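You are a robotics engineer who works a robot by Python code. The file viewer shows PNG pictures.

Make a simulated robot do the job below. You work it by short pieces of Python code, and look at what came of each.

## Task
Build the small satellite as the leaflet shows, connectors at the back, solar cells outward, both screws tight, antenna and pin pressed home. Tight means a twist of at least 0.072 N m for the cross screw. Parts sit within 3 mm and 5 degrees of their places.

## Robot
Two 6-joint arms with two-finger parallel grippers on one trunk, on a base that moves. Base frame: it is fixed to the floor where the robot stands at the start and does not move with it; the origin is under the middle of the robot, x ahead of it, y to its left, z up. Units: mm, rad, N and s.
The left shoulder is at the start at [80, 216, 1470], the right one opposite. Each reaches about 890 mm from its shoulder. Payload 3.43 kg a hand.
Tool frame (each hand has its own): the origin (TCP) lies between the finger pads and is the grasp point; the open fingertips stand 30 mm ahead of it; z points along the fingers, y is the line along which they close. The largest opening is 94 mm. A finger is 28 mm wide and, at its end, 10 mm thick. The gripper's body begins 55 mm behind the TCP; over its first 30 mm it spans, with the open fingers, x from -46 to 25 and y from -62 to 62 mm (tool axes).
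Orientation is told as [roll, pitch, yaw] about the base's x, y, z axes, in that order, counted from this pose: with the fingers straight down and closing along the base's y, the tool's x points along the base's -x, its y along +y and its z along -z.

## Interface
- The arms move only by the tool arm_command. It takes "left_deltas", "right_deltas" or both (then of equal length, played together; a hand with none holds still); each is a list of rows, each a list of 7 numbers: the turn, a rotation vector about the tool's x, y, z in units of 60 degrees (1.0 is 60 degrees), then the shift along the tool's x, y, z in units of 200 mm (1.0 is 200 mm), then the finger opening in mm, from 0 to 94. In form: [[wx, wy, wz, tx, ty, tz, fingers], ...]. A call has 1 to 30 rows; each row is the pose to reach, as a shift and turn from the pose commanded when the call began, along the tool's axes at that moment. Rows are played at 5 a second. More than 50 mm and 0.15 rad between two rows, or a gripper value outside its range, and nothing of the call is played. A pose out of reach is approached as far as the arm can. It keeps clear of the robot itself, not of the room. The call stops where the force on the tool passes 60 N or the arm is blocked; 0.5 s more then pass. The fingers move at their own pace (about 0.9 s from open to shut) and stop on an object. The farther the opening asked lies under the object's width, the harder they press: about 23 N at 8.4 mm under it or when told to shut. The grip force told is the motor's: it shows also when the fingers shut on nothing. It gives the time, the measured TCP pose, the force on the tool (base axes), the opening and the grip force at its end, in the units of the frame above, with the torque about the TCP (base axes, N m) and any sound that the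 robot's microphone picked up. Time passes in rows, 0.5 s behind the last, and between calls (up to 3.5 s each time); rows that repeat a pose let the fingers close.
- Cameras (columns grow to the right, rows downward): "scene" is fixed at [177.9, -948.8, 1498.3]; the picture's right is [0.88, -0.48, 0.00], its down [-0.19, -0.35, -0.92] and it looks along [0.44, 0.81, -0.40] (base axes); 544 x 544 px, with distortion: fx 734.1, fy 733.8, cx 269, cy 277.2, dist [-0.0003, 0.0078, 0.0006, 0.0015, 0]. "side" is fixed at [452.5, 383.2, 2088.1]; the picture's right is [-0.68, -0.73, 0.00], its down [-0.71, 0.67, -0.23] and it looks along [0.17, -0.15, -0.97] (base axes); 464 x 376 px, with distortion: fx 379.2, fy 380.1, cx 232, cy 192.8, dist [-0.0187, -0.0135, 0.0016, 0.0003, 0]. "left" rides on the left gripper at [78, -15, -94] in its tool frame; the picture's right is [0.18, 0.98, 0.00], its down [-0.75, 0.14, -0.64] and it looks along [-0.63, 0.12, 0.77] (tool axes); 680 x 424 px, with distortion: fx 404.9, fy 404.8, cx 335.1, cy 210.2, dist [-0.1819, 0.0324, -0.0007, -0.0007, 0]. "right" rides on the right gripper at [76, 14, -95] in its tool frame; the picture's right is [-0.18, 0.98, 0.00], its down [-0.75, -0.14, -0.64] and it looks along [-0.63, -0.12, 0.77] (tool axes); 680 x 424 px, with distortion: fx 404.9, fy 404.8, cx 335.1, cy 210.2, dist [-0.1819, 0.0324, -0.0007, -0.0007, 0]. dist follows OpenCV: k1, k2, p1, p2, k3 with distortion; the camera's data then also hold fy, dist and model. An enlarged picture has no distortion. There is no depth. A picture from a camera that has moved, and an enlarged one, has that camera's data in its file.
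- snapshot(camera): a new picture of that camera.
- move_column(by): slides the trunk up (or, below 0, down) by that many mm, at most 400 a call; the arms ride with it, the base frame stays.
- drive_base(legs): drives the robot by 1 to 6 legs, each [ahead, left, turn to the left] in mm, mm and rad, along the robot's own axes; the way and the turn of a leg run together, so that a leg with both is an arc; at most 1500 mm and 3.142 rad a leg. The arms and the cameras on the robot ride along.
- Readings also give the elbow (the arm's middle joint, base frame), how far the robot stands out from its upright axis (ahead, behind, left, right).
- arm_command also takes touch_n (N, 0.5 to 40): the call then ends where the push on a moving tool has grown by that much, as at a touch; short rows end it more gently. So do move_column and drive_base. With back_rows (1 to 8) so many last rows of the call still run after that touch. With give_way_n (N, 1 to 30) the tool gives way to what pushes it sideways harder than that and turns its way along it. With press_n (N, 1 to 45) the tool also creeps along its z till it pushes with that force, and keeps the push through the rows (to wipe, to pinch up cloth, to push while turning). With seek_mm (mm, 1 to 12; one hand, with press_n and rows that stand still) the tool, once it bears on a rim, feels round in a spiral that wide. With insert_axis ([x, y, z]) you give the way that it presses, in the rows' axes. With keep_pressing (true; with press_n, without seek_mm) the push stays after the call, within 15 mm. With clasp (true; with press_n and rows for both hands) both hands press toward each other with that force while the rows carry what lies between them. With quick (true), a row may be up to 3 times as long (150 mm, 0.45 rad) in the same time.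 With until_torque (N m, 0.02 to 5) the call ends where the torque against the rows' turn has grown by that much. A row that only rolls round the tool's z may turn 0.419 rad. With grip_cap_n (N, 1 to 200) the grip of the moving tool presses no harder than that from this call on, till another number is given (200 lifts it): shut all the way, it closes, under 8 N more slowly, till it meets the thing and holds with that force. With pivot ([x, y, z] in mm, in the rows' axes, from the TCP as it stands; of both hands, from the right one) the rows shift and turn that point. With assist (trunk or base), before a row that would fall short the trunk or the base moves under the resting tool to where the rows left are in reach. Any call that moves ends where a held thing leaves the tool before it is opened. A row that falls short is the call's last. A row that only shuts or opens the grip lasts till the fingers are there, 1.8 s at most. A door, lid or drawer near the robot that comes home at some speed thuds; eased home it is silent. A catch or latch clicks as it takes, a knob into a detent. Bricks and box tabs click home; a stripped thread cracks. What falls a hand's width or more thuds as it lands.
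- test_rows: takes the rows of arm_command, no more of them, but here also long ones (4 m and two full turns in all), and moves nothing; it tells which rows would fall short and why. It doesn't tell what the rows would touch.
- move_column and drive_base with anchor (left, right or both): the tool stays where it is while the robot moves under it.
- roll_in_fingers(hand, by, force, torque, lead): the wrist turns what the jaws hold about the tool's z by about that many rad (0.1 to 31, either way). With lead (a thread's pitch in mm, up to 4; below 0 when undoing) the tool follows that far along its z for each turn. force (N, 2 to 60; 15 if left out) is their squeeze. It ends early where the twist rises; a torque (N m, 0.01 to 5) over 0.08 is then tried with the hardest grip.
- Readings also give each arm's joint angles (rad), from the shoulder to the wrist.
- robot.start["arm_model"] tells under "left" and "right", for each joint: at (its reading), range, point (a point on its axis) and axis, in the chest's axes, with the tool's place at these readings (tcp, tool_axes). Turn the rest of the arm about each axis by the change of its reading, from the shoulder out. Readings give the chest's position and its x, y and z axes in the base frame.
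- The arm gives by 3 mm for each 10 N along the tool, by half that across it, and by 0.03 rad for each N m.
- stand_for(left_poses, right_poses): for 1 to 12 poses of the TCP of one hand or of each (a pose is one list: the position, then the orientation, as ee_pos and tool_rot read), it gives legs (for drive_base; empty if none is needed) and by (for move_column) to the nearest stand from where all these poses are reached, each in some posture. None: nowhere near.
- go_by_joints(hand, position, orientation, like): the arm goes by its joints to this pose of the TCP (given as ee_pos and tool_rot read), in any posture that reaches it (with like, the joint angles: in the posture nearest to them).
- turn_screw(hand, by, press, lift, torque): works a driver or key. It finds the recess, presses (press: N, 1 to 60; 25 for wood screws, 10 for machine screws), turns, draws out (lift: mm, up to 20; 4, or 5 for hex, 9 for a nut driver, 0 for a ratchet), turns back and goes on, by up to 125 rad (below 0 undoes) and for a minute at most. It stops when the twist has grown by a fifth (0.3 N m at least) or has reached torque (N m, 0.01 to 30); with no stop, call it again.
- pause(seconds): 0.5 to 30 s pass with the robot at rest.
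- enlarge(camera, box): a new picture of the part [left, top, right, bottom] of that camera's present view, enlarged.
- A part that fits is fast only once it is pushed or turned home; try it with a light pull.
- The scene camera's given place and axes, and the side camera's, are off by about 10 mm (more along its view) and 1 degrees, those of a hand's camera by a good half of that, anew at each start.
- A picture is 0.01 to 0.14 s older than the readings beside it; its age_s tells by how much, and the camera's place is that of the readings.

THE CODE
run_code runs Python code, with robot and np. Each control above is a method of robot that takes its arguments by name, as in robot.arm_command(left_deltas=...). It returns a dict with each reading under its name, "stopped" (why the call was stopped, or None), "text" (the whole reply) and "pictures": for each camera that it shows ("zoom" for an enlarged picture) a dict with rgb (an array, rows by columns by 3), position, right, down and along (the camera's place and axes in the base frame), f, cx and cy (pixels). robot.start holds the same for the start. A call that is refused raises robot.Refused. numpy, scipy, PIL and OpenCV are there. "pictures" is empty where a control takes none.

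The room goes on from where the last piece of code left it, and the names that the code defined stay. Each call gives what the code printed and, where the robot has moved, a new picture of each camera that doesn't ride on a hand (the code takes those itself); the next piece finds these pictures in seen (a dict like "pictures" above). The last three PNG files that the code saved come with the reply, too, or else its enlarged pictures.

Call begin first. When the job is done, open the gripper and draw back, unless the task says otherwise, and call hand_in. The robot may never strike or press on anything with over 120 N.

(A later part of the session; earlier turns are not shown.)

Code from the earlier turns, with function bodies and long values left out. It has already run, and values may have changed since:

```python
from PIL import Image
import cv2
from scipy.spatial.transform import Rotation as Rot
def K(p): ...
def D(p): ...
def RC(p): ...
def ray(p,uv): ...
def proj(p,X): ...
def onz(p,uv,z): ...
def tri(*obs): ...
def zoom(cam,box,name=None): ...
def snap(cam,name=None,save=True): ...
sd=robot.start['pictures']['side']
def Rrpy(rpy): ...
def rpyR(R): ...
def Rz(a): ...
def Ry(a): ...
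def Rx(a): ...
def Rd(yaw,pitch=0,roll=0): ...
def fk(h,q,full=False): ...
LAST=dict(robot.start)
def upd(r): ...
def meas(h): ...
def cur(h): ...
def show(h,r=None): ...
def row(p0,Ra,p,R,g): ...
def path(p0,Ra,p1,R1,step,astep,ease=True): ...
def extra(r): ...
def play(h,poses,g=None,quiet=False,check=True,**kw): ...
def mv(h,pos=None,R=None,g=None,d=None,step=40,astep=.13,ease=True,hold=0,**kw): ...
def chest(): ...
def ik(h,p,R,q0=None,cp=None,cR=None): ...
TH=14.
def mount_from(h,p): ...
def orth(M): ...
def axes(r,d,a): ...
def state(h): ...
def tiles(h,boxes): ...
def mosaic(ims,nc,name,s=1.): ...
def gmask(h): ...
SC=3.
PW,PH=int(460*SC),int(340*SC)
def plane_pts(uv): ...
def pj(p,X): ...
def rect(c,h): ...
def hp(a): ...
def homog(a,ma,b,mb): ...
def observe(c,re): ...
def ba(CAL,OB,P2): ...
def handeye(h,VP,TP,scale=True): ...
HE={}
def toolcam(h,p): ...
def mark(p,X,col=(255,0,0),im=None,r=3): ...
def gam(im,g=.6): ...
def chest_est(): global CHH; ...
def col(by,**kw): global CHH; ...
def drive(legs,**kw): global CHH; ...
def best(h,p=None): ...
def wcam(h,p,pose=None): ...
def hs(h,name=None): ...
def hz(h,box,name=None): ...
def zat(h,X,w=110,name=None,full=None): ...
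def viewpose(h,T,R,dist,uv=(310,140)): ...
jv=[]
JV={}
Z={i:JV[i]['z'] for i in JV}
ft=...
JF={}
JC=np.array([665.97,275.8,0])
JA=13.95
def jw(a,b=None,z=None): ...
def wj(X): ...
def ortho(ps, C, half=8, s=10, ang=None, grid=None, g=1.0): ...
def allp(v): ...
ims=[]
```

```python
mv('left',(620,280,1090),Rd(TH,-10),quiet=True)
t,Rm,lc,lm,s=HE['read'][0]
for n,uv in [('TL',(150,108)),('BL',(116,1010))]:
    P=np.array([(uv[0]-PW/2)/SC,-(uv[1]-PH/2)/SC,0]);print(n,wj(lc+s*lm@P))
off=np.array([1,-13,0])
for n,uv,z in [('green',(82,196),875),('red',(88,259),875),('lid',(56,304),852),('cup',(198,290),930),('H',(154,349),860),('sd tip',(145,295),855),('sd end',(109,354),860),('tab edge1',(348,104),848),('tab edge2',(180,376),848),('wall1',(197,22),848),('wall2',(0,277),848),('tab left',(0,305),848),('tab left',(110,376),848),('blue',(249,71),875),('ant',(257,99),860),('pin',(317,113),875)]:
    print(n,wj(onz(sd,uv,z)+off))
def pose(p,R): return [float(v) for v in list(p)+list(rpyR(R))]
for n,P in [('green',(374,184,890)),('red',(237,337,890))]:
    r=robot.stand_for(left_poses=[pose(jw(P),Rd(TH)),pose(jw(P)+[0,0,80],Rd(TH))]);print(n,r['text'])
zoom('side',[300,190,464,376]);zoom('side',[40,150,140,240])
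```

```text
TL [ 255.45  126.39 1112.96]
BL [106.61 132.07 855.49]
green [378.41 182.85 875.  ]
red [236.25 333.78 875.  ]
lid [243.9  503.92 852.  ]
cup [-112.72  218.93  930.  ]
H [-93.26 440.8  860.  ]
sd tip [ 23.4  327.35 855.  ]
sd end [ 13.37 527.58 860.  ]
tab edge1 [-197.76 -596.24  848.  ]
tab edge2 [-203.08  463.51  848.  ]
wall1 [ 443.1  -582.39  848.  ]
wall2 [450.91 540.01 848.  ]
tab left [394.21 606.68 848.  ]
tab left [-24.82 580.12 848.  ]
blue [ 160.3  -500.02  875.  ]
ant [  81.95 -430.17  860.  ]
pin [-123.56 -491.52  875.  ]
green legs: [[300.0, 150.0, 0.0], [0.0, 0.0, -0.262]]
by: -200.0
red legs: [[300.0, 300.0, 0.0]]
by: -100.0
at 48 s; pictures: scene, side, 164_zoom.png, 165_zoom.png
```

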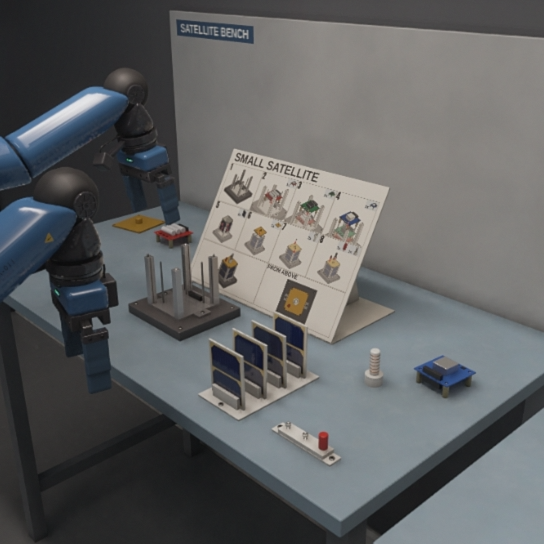

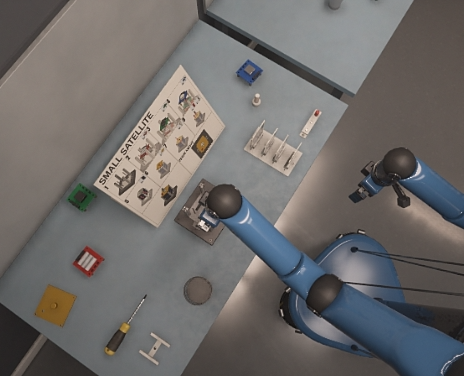

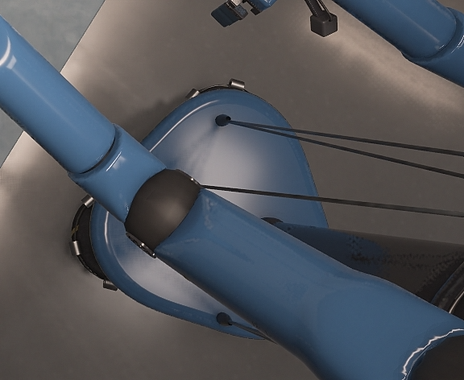

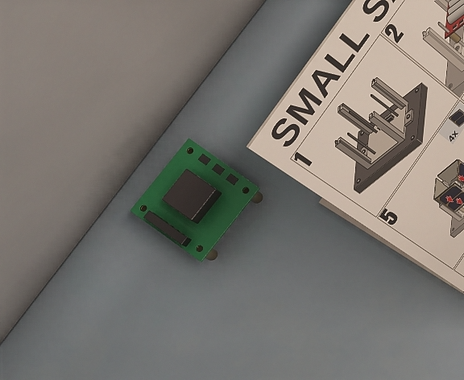

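```python
def basepose():
    cp,cR=chest_est(); return cp[:2].copy(),np.arctan2(cR[1,0],cR[0,0])
def rf(p):
    cp,cR=chest_est(); return cp+cR@np.array(p,float)
def hd(): return np.degrees(basepose()[1])
def goto_base(a,b,head,turn_first=False):
    P=jw(a,b,0)[:2];H=np.radians(JA+head);p,h0=basepose()
    dh=H-h0
    if turn_first:
        d=Rz(H)[:2,:2].T@(P-p);legs=[[0,0,dh],[d[0],d[1],0]]
    else:
        d=Rz(h0)[:2,:2].T@(P-p);legs=[[d[0],d[1],0],[0,0,dh]]
    legs=[[float(v) for v in l] for l in legs if np.hypot(l[0],l[1])>3 or abs(l[2])>.01]
    r=drive(legs);p,h0=basepose();print('base in jig',wj([p[0],p[1],0])[:2],np.degrees(h0)-JA);return r
print(ik('right',rf((330,-400,-400)),Rd(-35,-20)),ik('left',rf((450,260,-380)),Rd(5,-20)))
mv('right',rf((330,-400,-400)),Rd(-35,-20))
mv('left',rf((450,260,-380)),Rd(5,-20))
goto_base(-514,258,-25,turn_first=True)
show('left');show('right')
```

```text
(array([ 0.64, -0.21,  0.  ,  2.4 ,  0.01, -1.84, -0.03]), 0.0) (array([ 0.13, -0.01,  0.  ,  2.27,  0.01, -1.91, -0.03]), 0.0)
right pos [331.5, -400.3, 1104.9] rpy° [  0.11 -19.77 -34.84] F [0.2, 0.1, 0.2] T [0.02, 0.01, 0.0] w 94.0 g 0.1 q [0.646, -0.202, 0.0, 2.398, 0.016, -1.85, -0.031] | stop: None
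["right joints allow a turn about the tool's z of: [2.967, -2.967]"]
left pos [449.8, 261.3, 1124.9] rpy° [  0.06 -20.4    5.21] F [0.1, 1.0, -0.6] T [-0.02, -0.01, -0.03] w 94.0 g 0.1 q [0.126, -0.012, 0.0, 2.276, 0.012, -1.909, -0.03] | stop: None
["left joints allow a turn about the tool's z of: [2.967, -2.967]"]
base [102.5, 392.9, -0.191] chest [101.1, 391.6, 1505.7] None []
base in jig [-520.29  248.56] -24.79138297602689
left pos [593.0, 562.7, 1125.6] rpy° [  0.   -20.23  -5.73] F [-1.0, -0.4, -0.4] T [-0.01, 0.0, 0.04] w 94.0 g 0.1 q [0.126, -0.01, 0.0, 2.274, 0.012, -1.911, -0.028] | stop: None
right pos [351.2, -63.8, 1103.6] rpy° [  0.11 -19.71 -45.72] F [-1.2, -0.4, 0.3] T [0.0, 0.0, 0.02] w 94.0 g 0.0 q [0.644, -0.202, 0.0, 2.398, 0.014, -1.85, -0.031] | stop: None
at 56 s; pictures: scene, side
```

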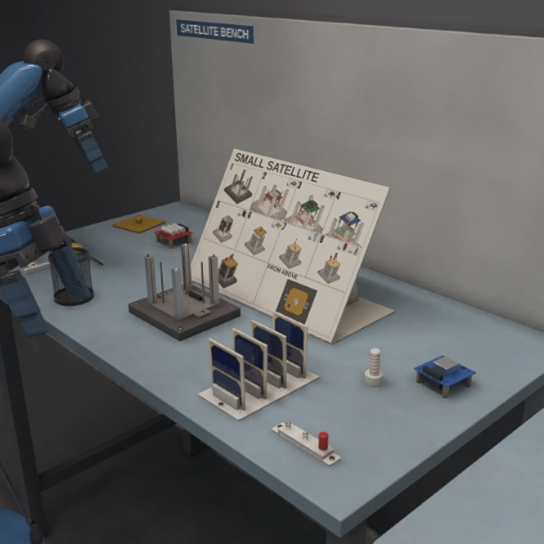

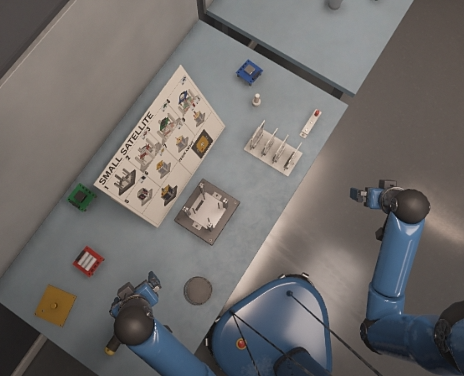

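```python
col(-100)
def look(h,T,views,w=220,dist=200,uv=(310,130),q0=None):
    out=[]
    for v in views:
        R=Rd(JA+v[0],*v[1:3]);p=viewpose(h,T,R,v[3] if len(v)>3 else dist,uv);q,e=ik(h,p,R,q0=q0)
        if e>1: print('unreachable',v,p,q,e);continue
        r=mv(h,p,R,hold=2,quiet=True)
        if r['stopped']: print(r['text']);break
        f=hs(h);out.append(dict(full=f,z=zat(h,T,w,full=f),t=[]))
    return out
RV=look('left',jw(236,334,875),[(0,0,0),(55,-10,0),(-55,-5,0),(0,-25,0)],w=300,dist=210)
mosaic([v['z']['rgb'] for v in RV],2,'m1.png')
```

```text
chest [103.5, 394.3, 1405.4] None []
at 72 s; pictures: scene, side, m1.png
```

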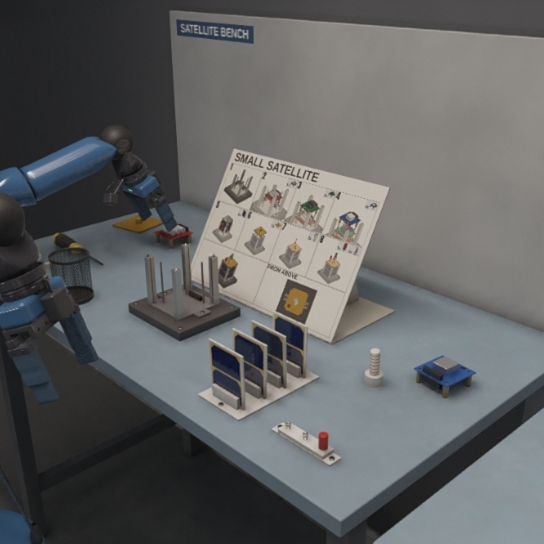

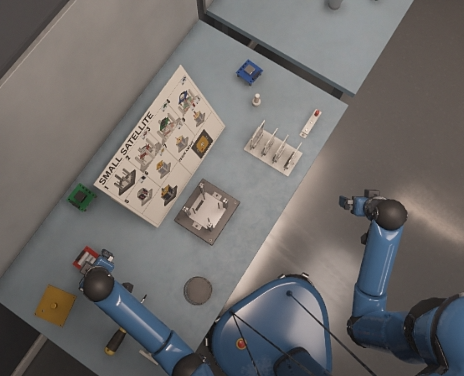

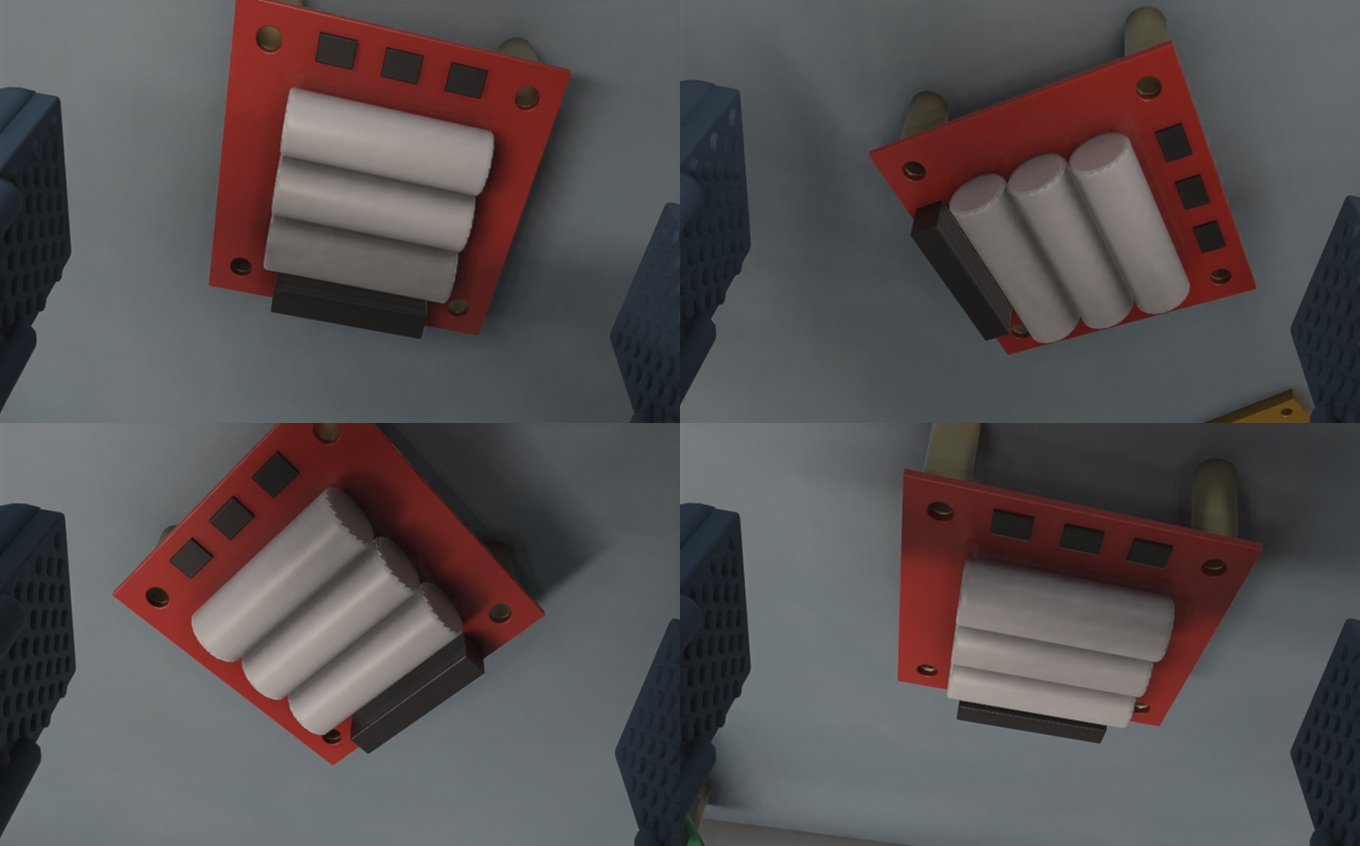

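```python
def tris(V,ft,key='z',pr=True):
    out={}
    for k,o in ft.items():
        X,e=tri(*[(V[i][key],uv) for i,uv in o.items()]);out[k]=X
        if pr: print(k,wj(X),e)
    return out
RF=tris(RV,{'hFR':{0:(269,39),1:(469,87),2:(157,173),3:(260,87)},'hFL':{0:(527,97),1:(540,276),2:(326,8),3:(534,143)},'hBR':{0:(241,266),1:(234,170),3:(247,246)},'hBL':{0:(458,306),2:(500,189)},
'cFR':{1:(492,43),2:(113,171),3:(225,48)},'cFL':{0:(572,73),1:(576,289),3:(583,124)},'cBR':{0:(209,285),1:(190,152),2:(333,342),3:(218,256)},'cBL':{0:(479,335),1:(328,354),2:(546,190),3:(479,302)},
'conBR':{0:(271,310),1:(231,234),2:(369,329),3:(277,294)},'conBL':{0:(421,338),1:(306,340),2:(484,248),3:(421,319)}})
C=np.mean([RF[k] for k in('cFR','cFL','cBR','cBL')],0);print(wj(C))
mosaic([ortho(v['z'],C,42,7,grid=10) for v in RV],2,'m1.png')
```

```text
hFR [196.35 312.6  875.01] [0.18, 0.03, 0.24, 0.12]
hFL [198.48 368.34 875.1 ] [0.22, 0.18, 0.05, 0.09]
hBR [252.36 310.49 874.84] [0.14, 0.08, 0.11]
hBL [254.53 366.21 874.11] [0.09, 0.09]
cFR [188.85 305.79 874.53] [0.05, 0.14, 0.16]
cFL [191.57 376.31 874.77] [0.12, 0.23, 0.23]
cBR [259.41 302.89 874.53] [0.16, 0.34, 0.15, 0.27]
cBL [262.12 373.66 874.66] [0.09, 0.06, 0.21, 0.25]
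conBR [257.45 319.62 884.42] [0.28, 0.2, 0.15, 0.01]
conBL [258.67 357.18 884.76] [0.1, 0.22, 0.16, 0.11]
[225.49 339.66 874.63]
at 72 s; pictures: m1.png
```

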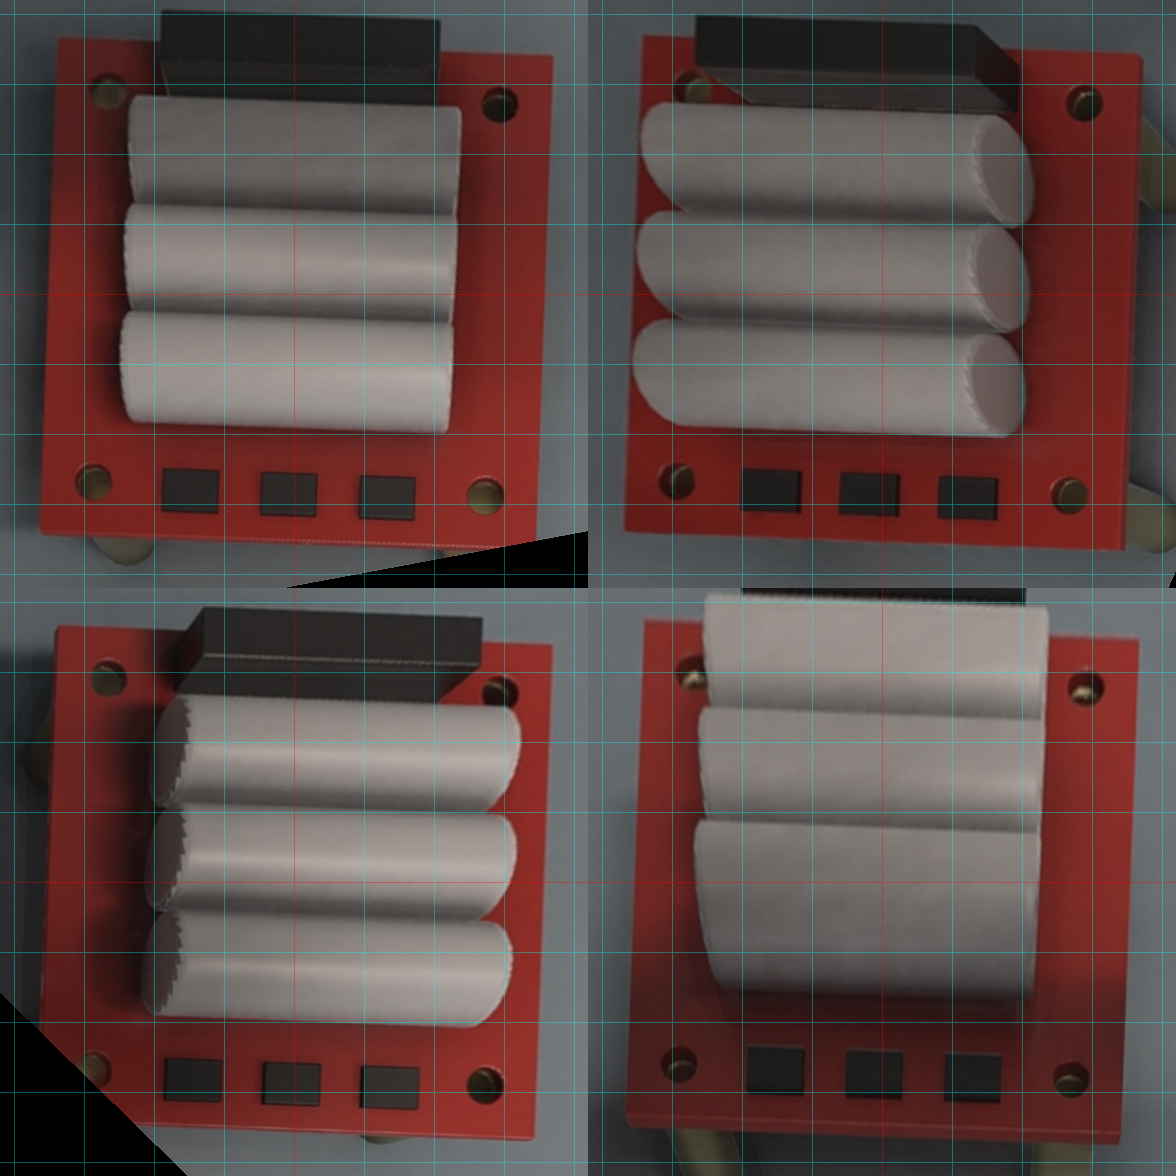

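```python
def servo(h,p,R,g=None,n=3,tol=.3,atol=.12,step=40,pr=True,**kw):
    p=np.array(p,float)
    r=None
    for i in range(n+1):
        pb,Rb=best(h);pc,Rc=cur(h)
        e=p-pb;er=Rot.from_matrix(R@Rb.T).as_rotvec()
        if (i==n or (np.abs(e).max()<tol and np.degrees(np.abs(er).max())<atol)) and (i>0 or g is None): break
        r=mv(h,pc+e,R@Rb.T@Rc,g=g,quiet=True,step=step,hold=1,**kw)
        if r['stopped']: print('STOP',r['stopped']);break
    pb,Rb=best(h)
    if pr: print('servo',i,'jig',wj(pb),'err',wj(p)-wj(pb),'rot err',np.degrees(Rot.from_matrix(R@Rb.T).as_rotvec()),'F',LAST[h+'_ft_force'])
    return r
def grip(h,g,n=3,**kw):
    r=play(h,[cur(h)]*n,g=g,quiet=True,**kw);print('grip',r[h+'_grip_width'],r[h+'_grasp_force'],'F',r[h+'_ft_force'],'T',r[h+'_wrist_torque'],r['stopped'],[e for e in extra(r) if 'joints allow' not in e]);return r
RC0=jw(225.45,339.5,874.8);RA=JA-2.2
print(ik('left',RC0+[0,0,33],Rd(RA)))
mv('left',RC0+[0,0,90],Rd(RA),g=60,quiet=True)
servo('left',RC0+[0,0,55],Rd(RA))
servo('left',RC0+[0,0,33],Rd(RA),step=15)
f=hs('left','f');z=hz('left',[150,0,490,212],'z')
```

```text
(array([ 0.31,  0.73,  0.  ,  0.82,  0.  , -1.54,  0.09]), 0.0)
servo 3 jig [224.97 339.17 931.1 ] err [ 0.48  0.33 -1.3 ] rot err [-0.25  0.25  0.03] F [-0.1, 0.2, 0.0]
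servo 3 jig [225.71 339.61 907.86] err [-0.26 -0.11 -0.06] rot err [ 0.13 -0.25  0.06] F [0.3, -0.2, 0.8]
at 77 s; pictures: scene, side, f.png, z.png
```

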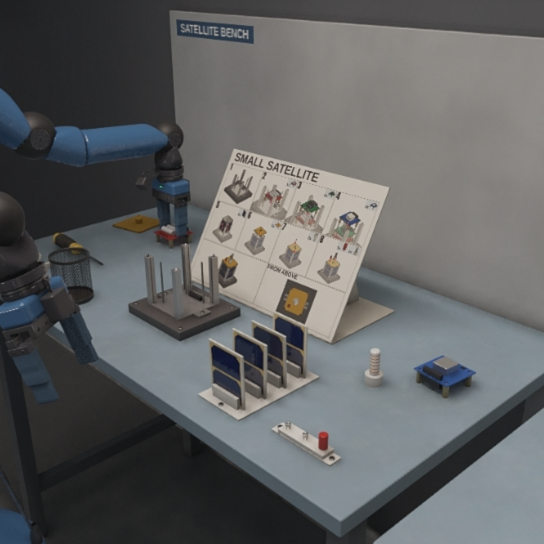

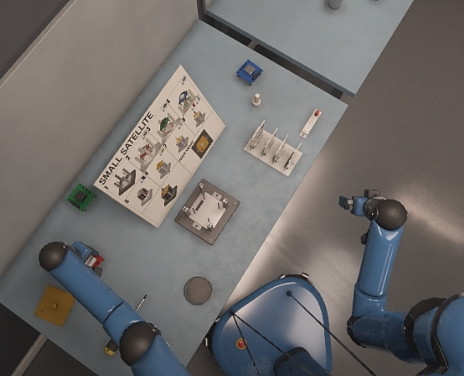

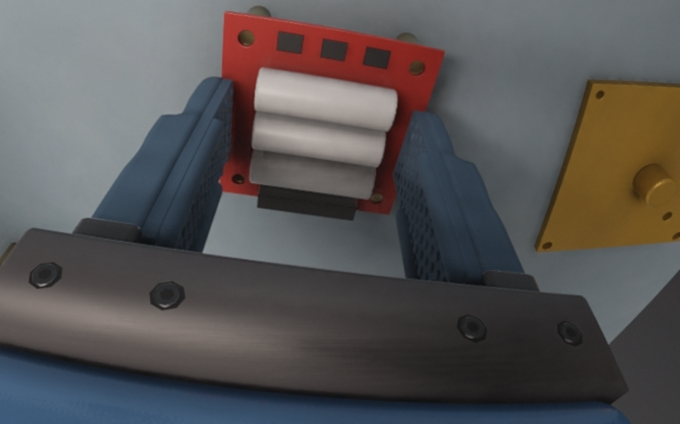

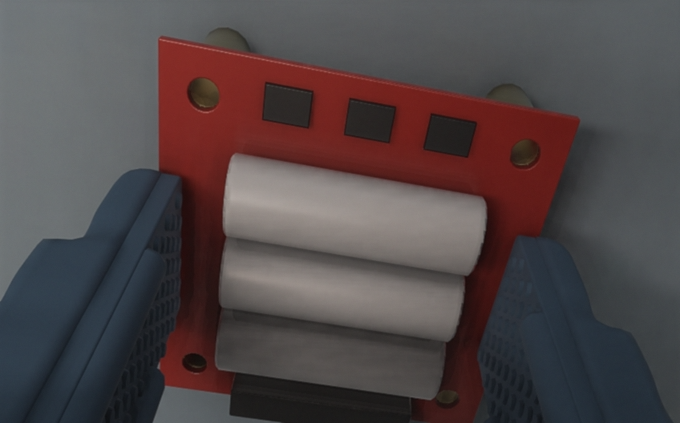

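```python
def tz(h,box): return toolcam(h,zoom(h,box))
def orthoT(ps,C,half,s,grid=None,g=1.):
    # plane z=const of the tool frame; picture up = -x(tool) (away from camera), left = +y(tool)
    F=np.diag([-1.,1,-1]);qs=[]
    for p in ([ps] if isinstance(ps,dict) else ps):
        q=dict(p)
        for k in('position','right','down','along'): q[k]=F@np.array(p[k])
        qs.append(q)
    return ortho(qs,F@np.array(C,float),half,s,ang=0,grid=grid,g=g)
b0=tz('left',[190,0,470,230])
grip('left',0,n=6)
b1=tz('left',[190,0,470,230])
mv('left',d=(0,0,25),step=15,hold=2)
b2=tz('left',[190,0,470,230])
mosaic([orthoT(b,(0,0,33),42,5,grid=7) for b in(b0,b1,b2)],3,'m1.png')
Image.fromarray(b2['rgb']).save('z.png')
```

```text
grip 43.4 22.6 F [0.5, -0.4, 0.2] T [0.05, -0.05, 0.0] None []
left pos [804.1, 659.4, 932.0] rpy° [ 0.    0.4  11.69] F [-0.1, -0.2, -0.6] T [0.03, 0.05, 0.02] w 43.4 g 23.0 q [0.305, 0.723, 0.0, 0.897, 0.002, -1.625, 0.087] | stop: None
["left joints allow a turn about the tool's z of: [2.967, -2.793]"]
at 80 s; pictures: scene, side, m1.png, z.png
```

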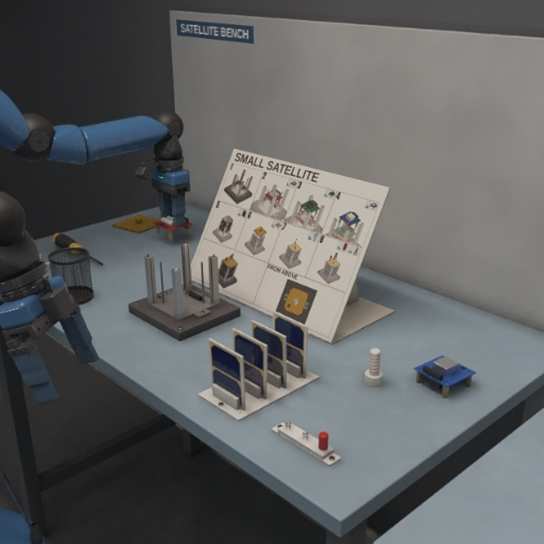

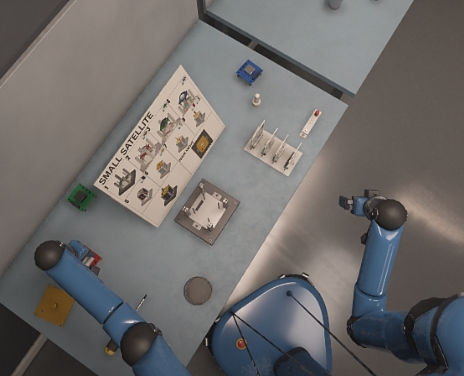

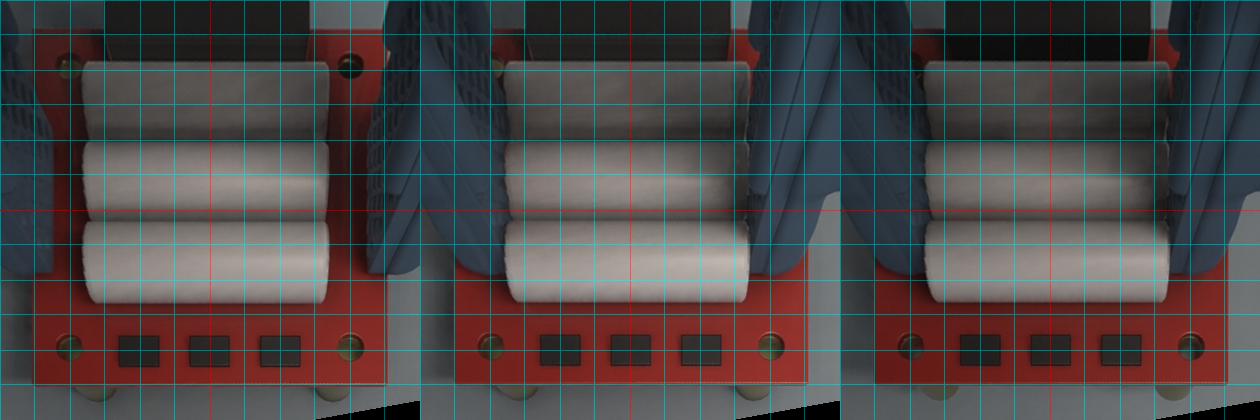

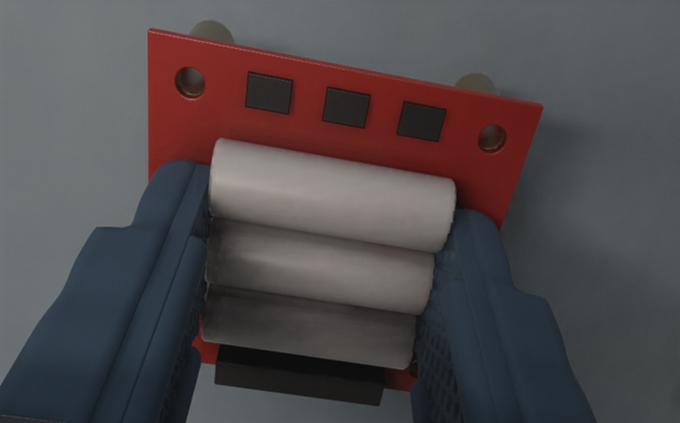

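```python
mv('left',d=(0,0,60),quiet=True)
col(85)
mv('left',jw(60,300,1060),Rd(JA),quiet=True)
mv('left',jw(-50,0,1055),Rd(JA),quiet=True,hold=2)
f=hs('left','f');z=hz('left',[150,0,490,260],'z')
def jigcheck(h,pts,name='m1.png',w=70,g=1.):
    f=hs(h);ims=[]
    for P in pts:
        u=proj(f,jw(P))
        if 0<u[0]<680 and 0<u[1]<424: ims.append(ortho(zat(h,jw(P),w,full=f),jw(P),11,10,grid=5,g=g))
        else: ims.append(np.zeros((220,220,3),np.uint8))
    mosaic(ims,min(len(ims),6),name)
POSTS=[(-45,45,973.2),(-45,-45,973.2),(45,45,973.2),(45,-45,973.2)]
jigcheck('left',POSTS+[(0,60,876),(0,-60,876)])
```

```text
chest [103.0, 396.0, 1486.7] None []
at 88 s; pictures: scene, side, f.png, z.png, m1.png
```

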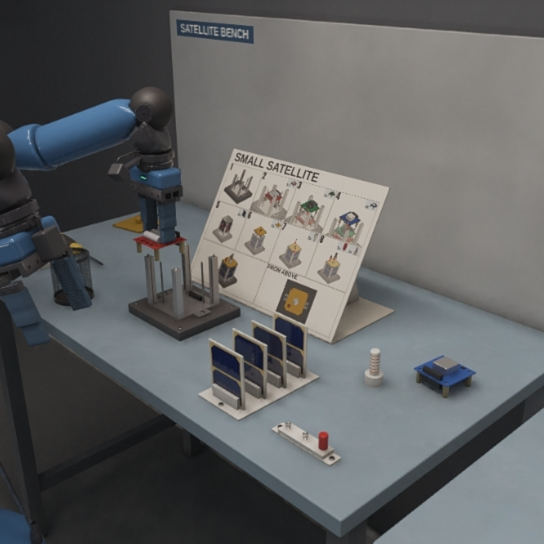

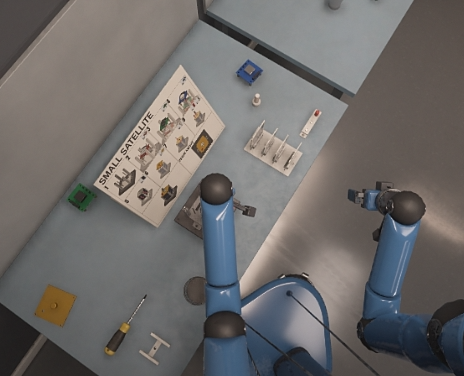

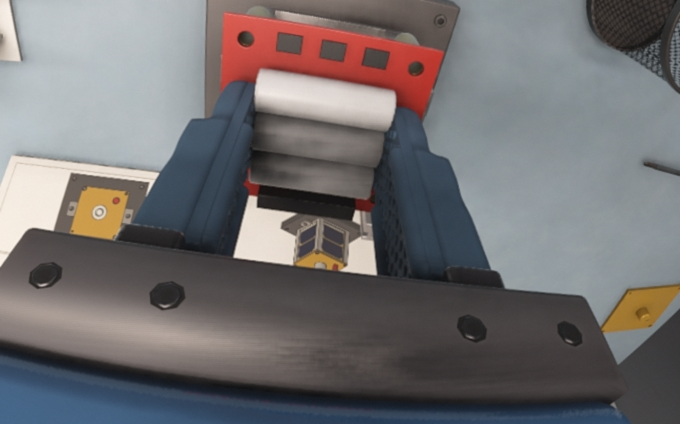

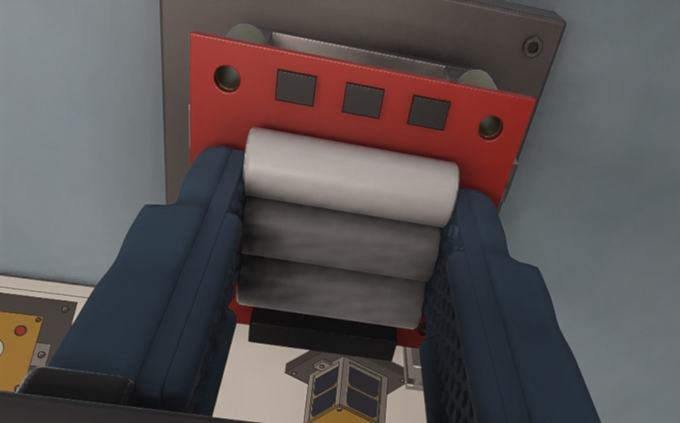

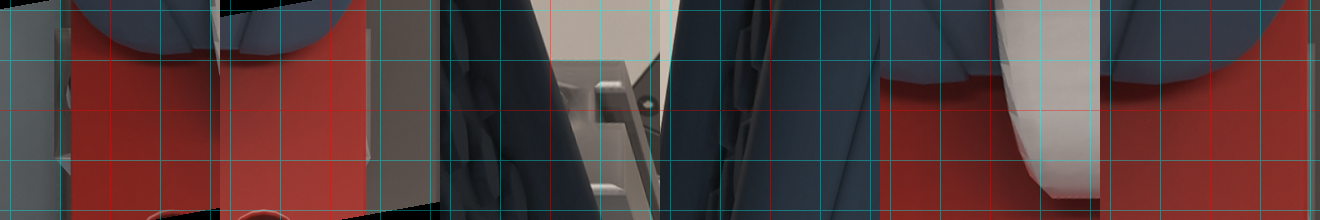

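```python
mv('left',jw(-.5,.5,1045),Rd(JA),quiet=True)
servo('left',jw(-.5,.5,1024),Rd(JA),step=15)
z=hz('left',[190,0,470,130],'z')
s=zoom('scene',[135,225,226,316]);Image.fromarray(s['rgb']).resize((1088,1088),Image.BICUBIC).save('s.png')
```

```text
servo 2 jig [  -0.6     0.77 1024.23] err [ 0.1  -0.27 -0.23] rot err [-0.04 -0.09 -0.09] F [0.9, -0.6, -1.5]
at 90 s; pictures: scene, side, z.png, s.png
```

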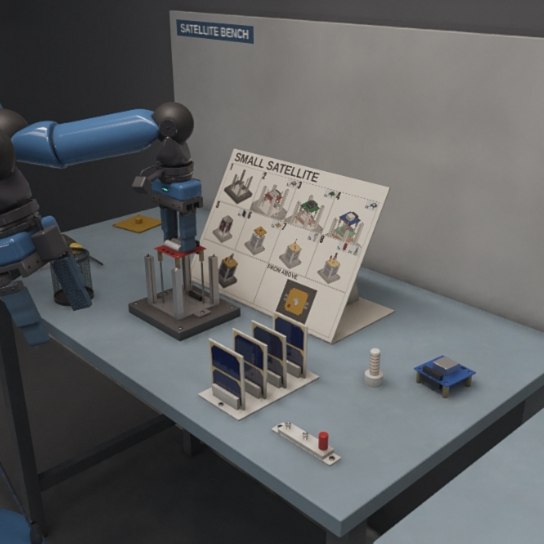

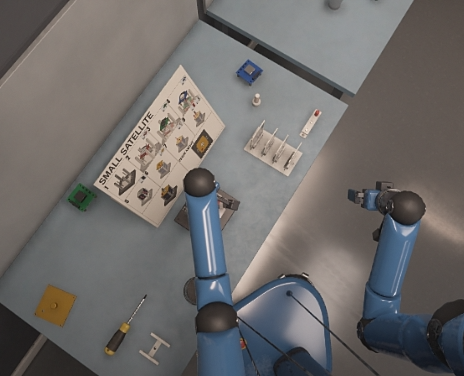

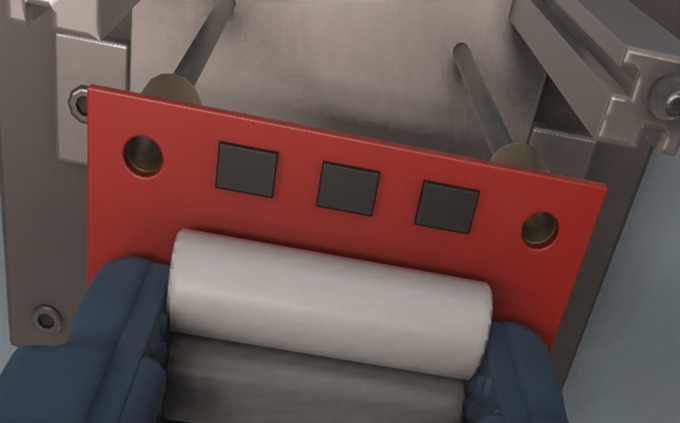

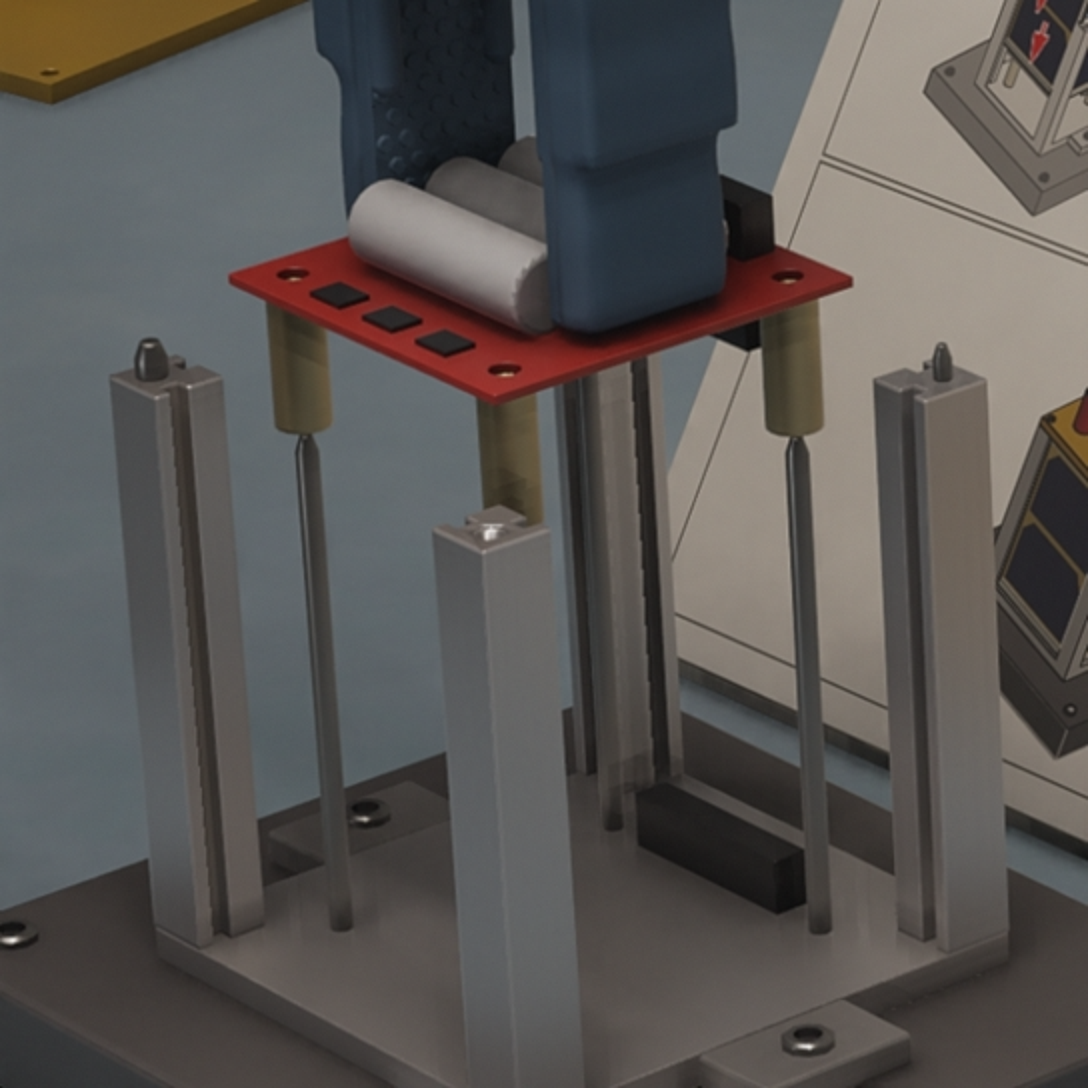

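```python
def down(h,dz,touch=4,step=3,g=None,**kw):
    p0,R=cur(h);r=mv(h,p0+[0,0,-dz],R,g=g,step=step,ease=False,touch_n=touch,quiet=True,**kw)
    print('down->',wj(best(h)[0]),'F',r[h+'_ft_force'],'T',r[h+'_wrist_torque'],'|',r['stopped'],[e for e in extra(r) if 'joints allow' not in e]);return r
r=down('left',14,4,2)
if not r['stopped']: r=down('left',35,5,4)
if not r['stopped']: r=down('left',33,5,4)
z=hz('left',[150,0,490,230],'z')
def sz(name='s.png',box=(135,225,226,316)):
    s=zoom('scene',box);Image.fromarray(s['rgb']).resize((1000,1000),Image.BICUBIC).save(name);return s
s=sz(box=(135,232,226,323))
```

```text
down-> [  -0.53    1.05 1009.05] F [-1.0, -2.2, -1.4] T [-0.14, 0.06, -0.04] | stopped in row 7 (left hand): the force on the tool changed by as much as was asked; the commanded pose now lies on the row's line, as far along as the tool got ["stopped in row 7 (left hand): the force on the tool changed by as much as was asked; the commanded pose now lies on the row's line, as far along as the tool got"]
at 93 s; pictures: scene, side, z.png, s.png
```

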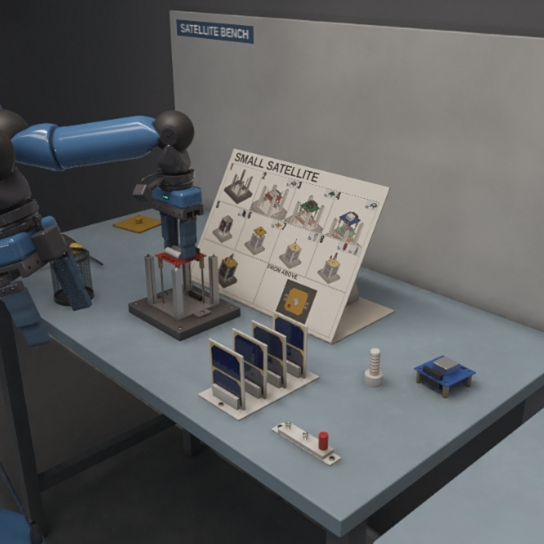

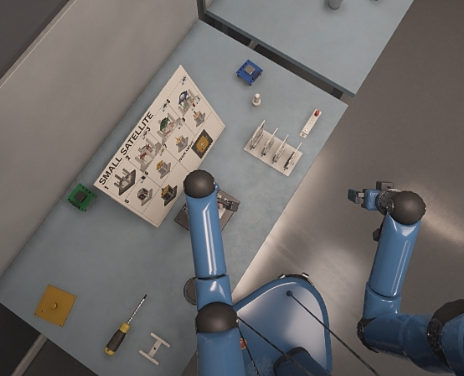

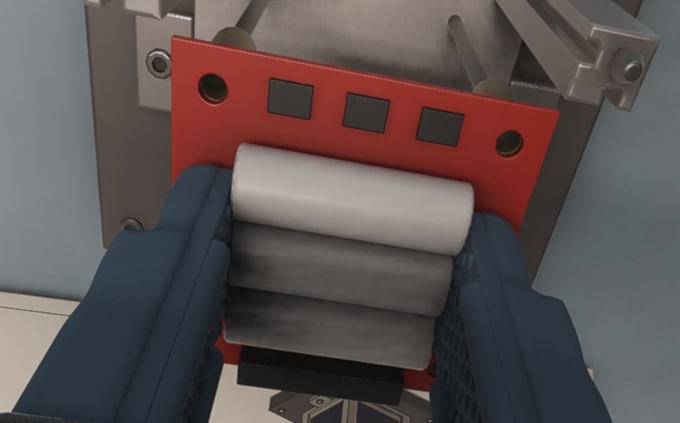

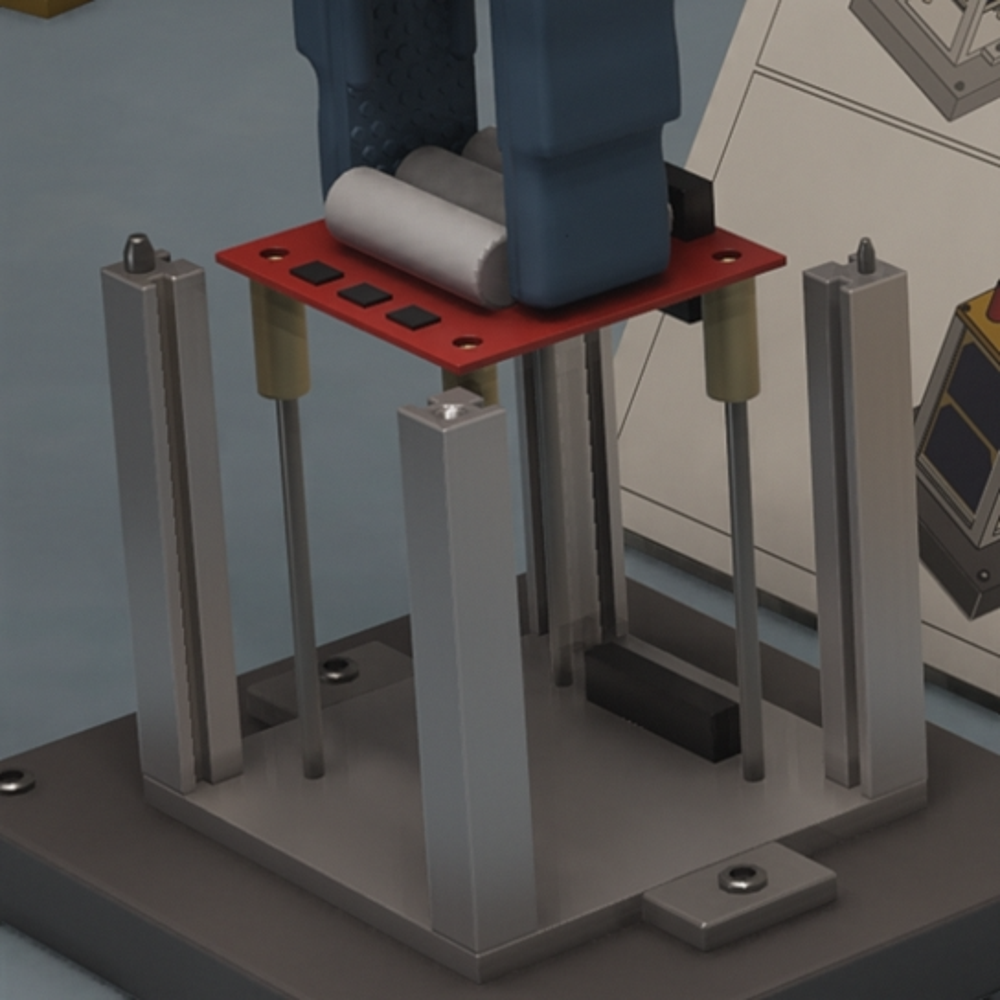

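```python
def down(h,dz,touch=4,step=3,g=None,dxy=(0,0),**kw):
    p0,R=cur(h);r=mv(h,p0+[dxy[0],dxy[1],-dz],R,g=g,step=step,ease=False,touch_n=touch,quiet=True,**kw)
    print('down->',wj(best(h)[0]),'F',r[h+'_ft_force'],'T',r[h+'_wrist_torque'],'|',(r['stopped'] or '')[:75],[e for e in extra(r) if 'joints allow' not in e and 'stopped in row' not in e]);return r
def force(h,s=.6):
    r=upd(robot.pause(seconds=s));return np.array(r[h+'_mean force'])
F0=np.array([0,0,-.9])
def slide(h,zend,touch=7,seg=15,k=.22):
    for i in range(20):
        F=force(h)-F0;z=best(h)[0][2]
        if z<zend+.7 or F[2]>5: print('end',z,F);break
        if np.hypot(*F[:2])>1.2: mv(h,d=(F[0]*k,F[1]*k,0),quiet=True)
        down(h,min(seg,z-zend),touch,3)
slide('left',942)
s=sz(box=(135,232,226,323))
```

```text
down-> [ -1.19   1.54 995.55] F [1.0, -2.1, 0.2] T [-0.09, -0.04, -0.06] |  []
down-> [ -0.17   0.09 979.9 ] F [-0.5, -0.2, -0.6] T [-0.03, 0.05, -0.02] |  []
down-> [ -0.26  -0.08 964.37] F [-0.8, -1.2, -0.7] T [0.03, 0.04, -0.02] |  []
down-> [ -0.35   0.2  950.17] F [-0.5, -0.9, -0.9] T [-0.07, 0.05, -0.04] |  []
down-> [ -0.59   0.48 943.49] F [-1.1, -1.0, 0.3] T [-0.11, 0.05, 0.0] |  []
down-> [ -0.66   0.06 940.81] F [-1.2, -0.2, -0.6] T [0.03, 0.06, -0.02] |  []
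end 940.6251870295918 [-0.77 -0.08 -0.24]
at 105 s; pictures: scene, side, s.png
```

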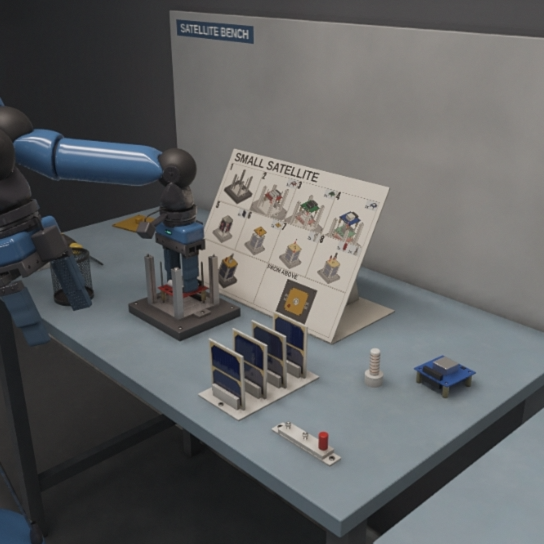

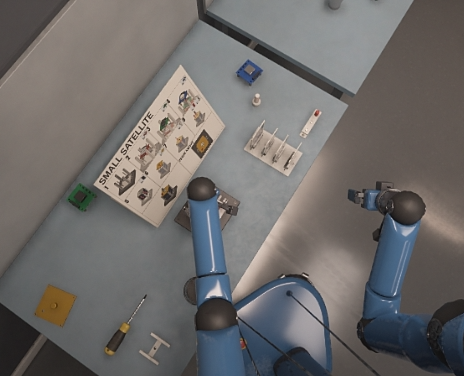

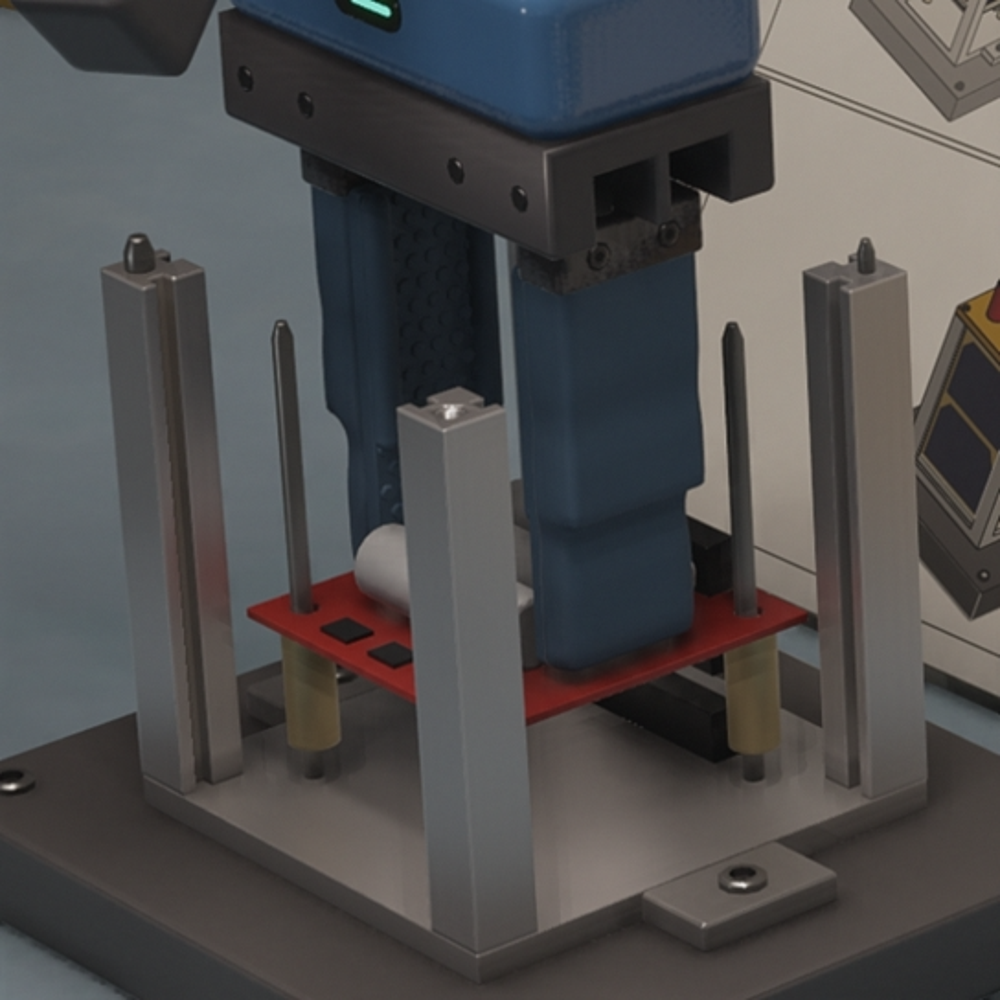

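```python
r=down('left',14,6,1.5)
print(force('left'))
r=down('left',5,8,1)
print(force('left'))
s=sz(box=(135,232,226,323))
```

```text
down-> [ -1.11  -0.08 933.81] F [-0.7, 0.5, 1.0] T [-0.01, 0.04, -0.05] | stopped in row 7 (left hand): the force on the tool changed by as much as w []
[-0.45  1.89  0.82]
down-> [ -0.72  -0.56 934.18] F [-0.9, 2.0, 0.8] T [0.0, 0.04, -0.02] | stopped in row 5 (left hand): the force on the tool changed by as much as w []
[-2.34  2.01  1.51]
at 110 s; pictures: scene, side, s.png
```

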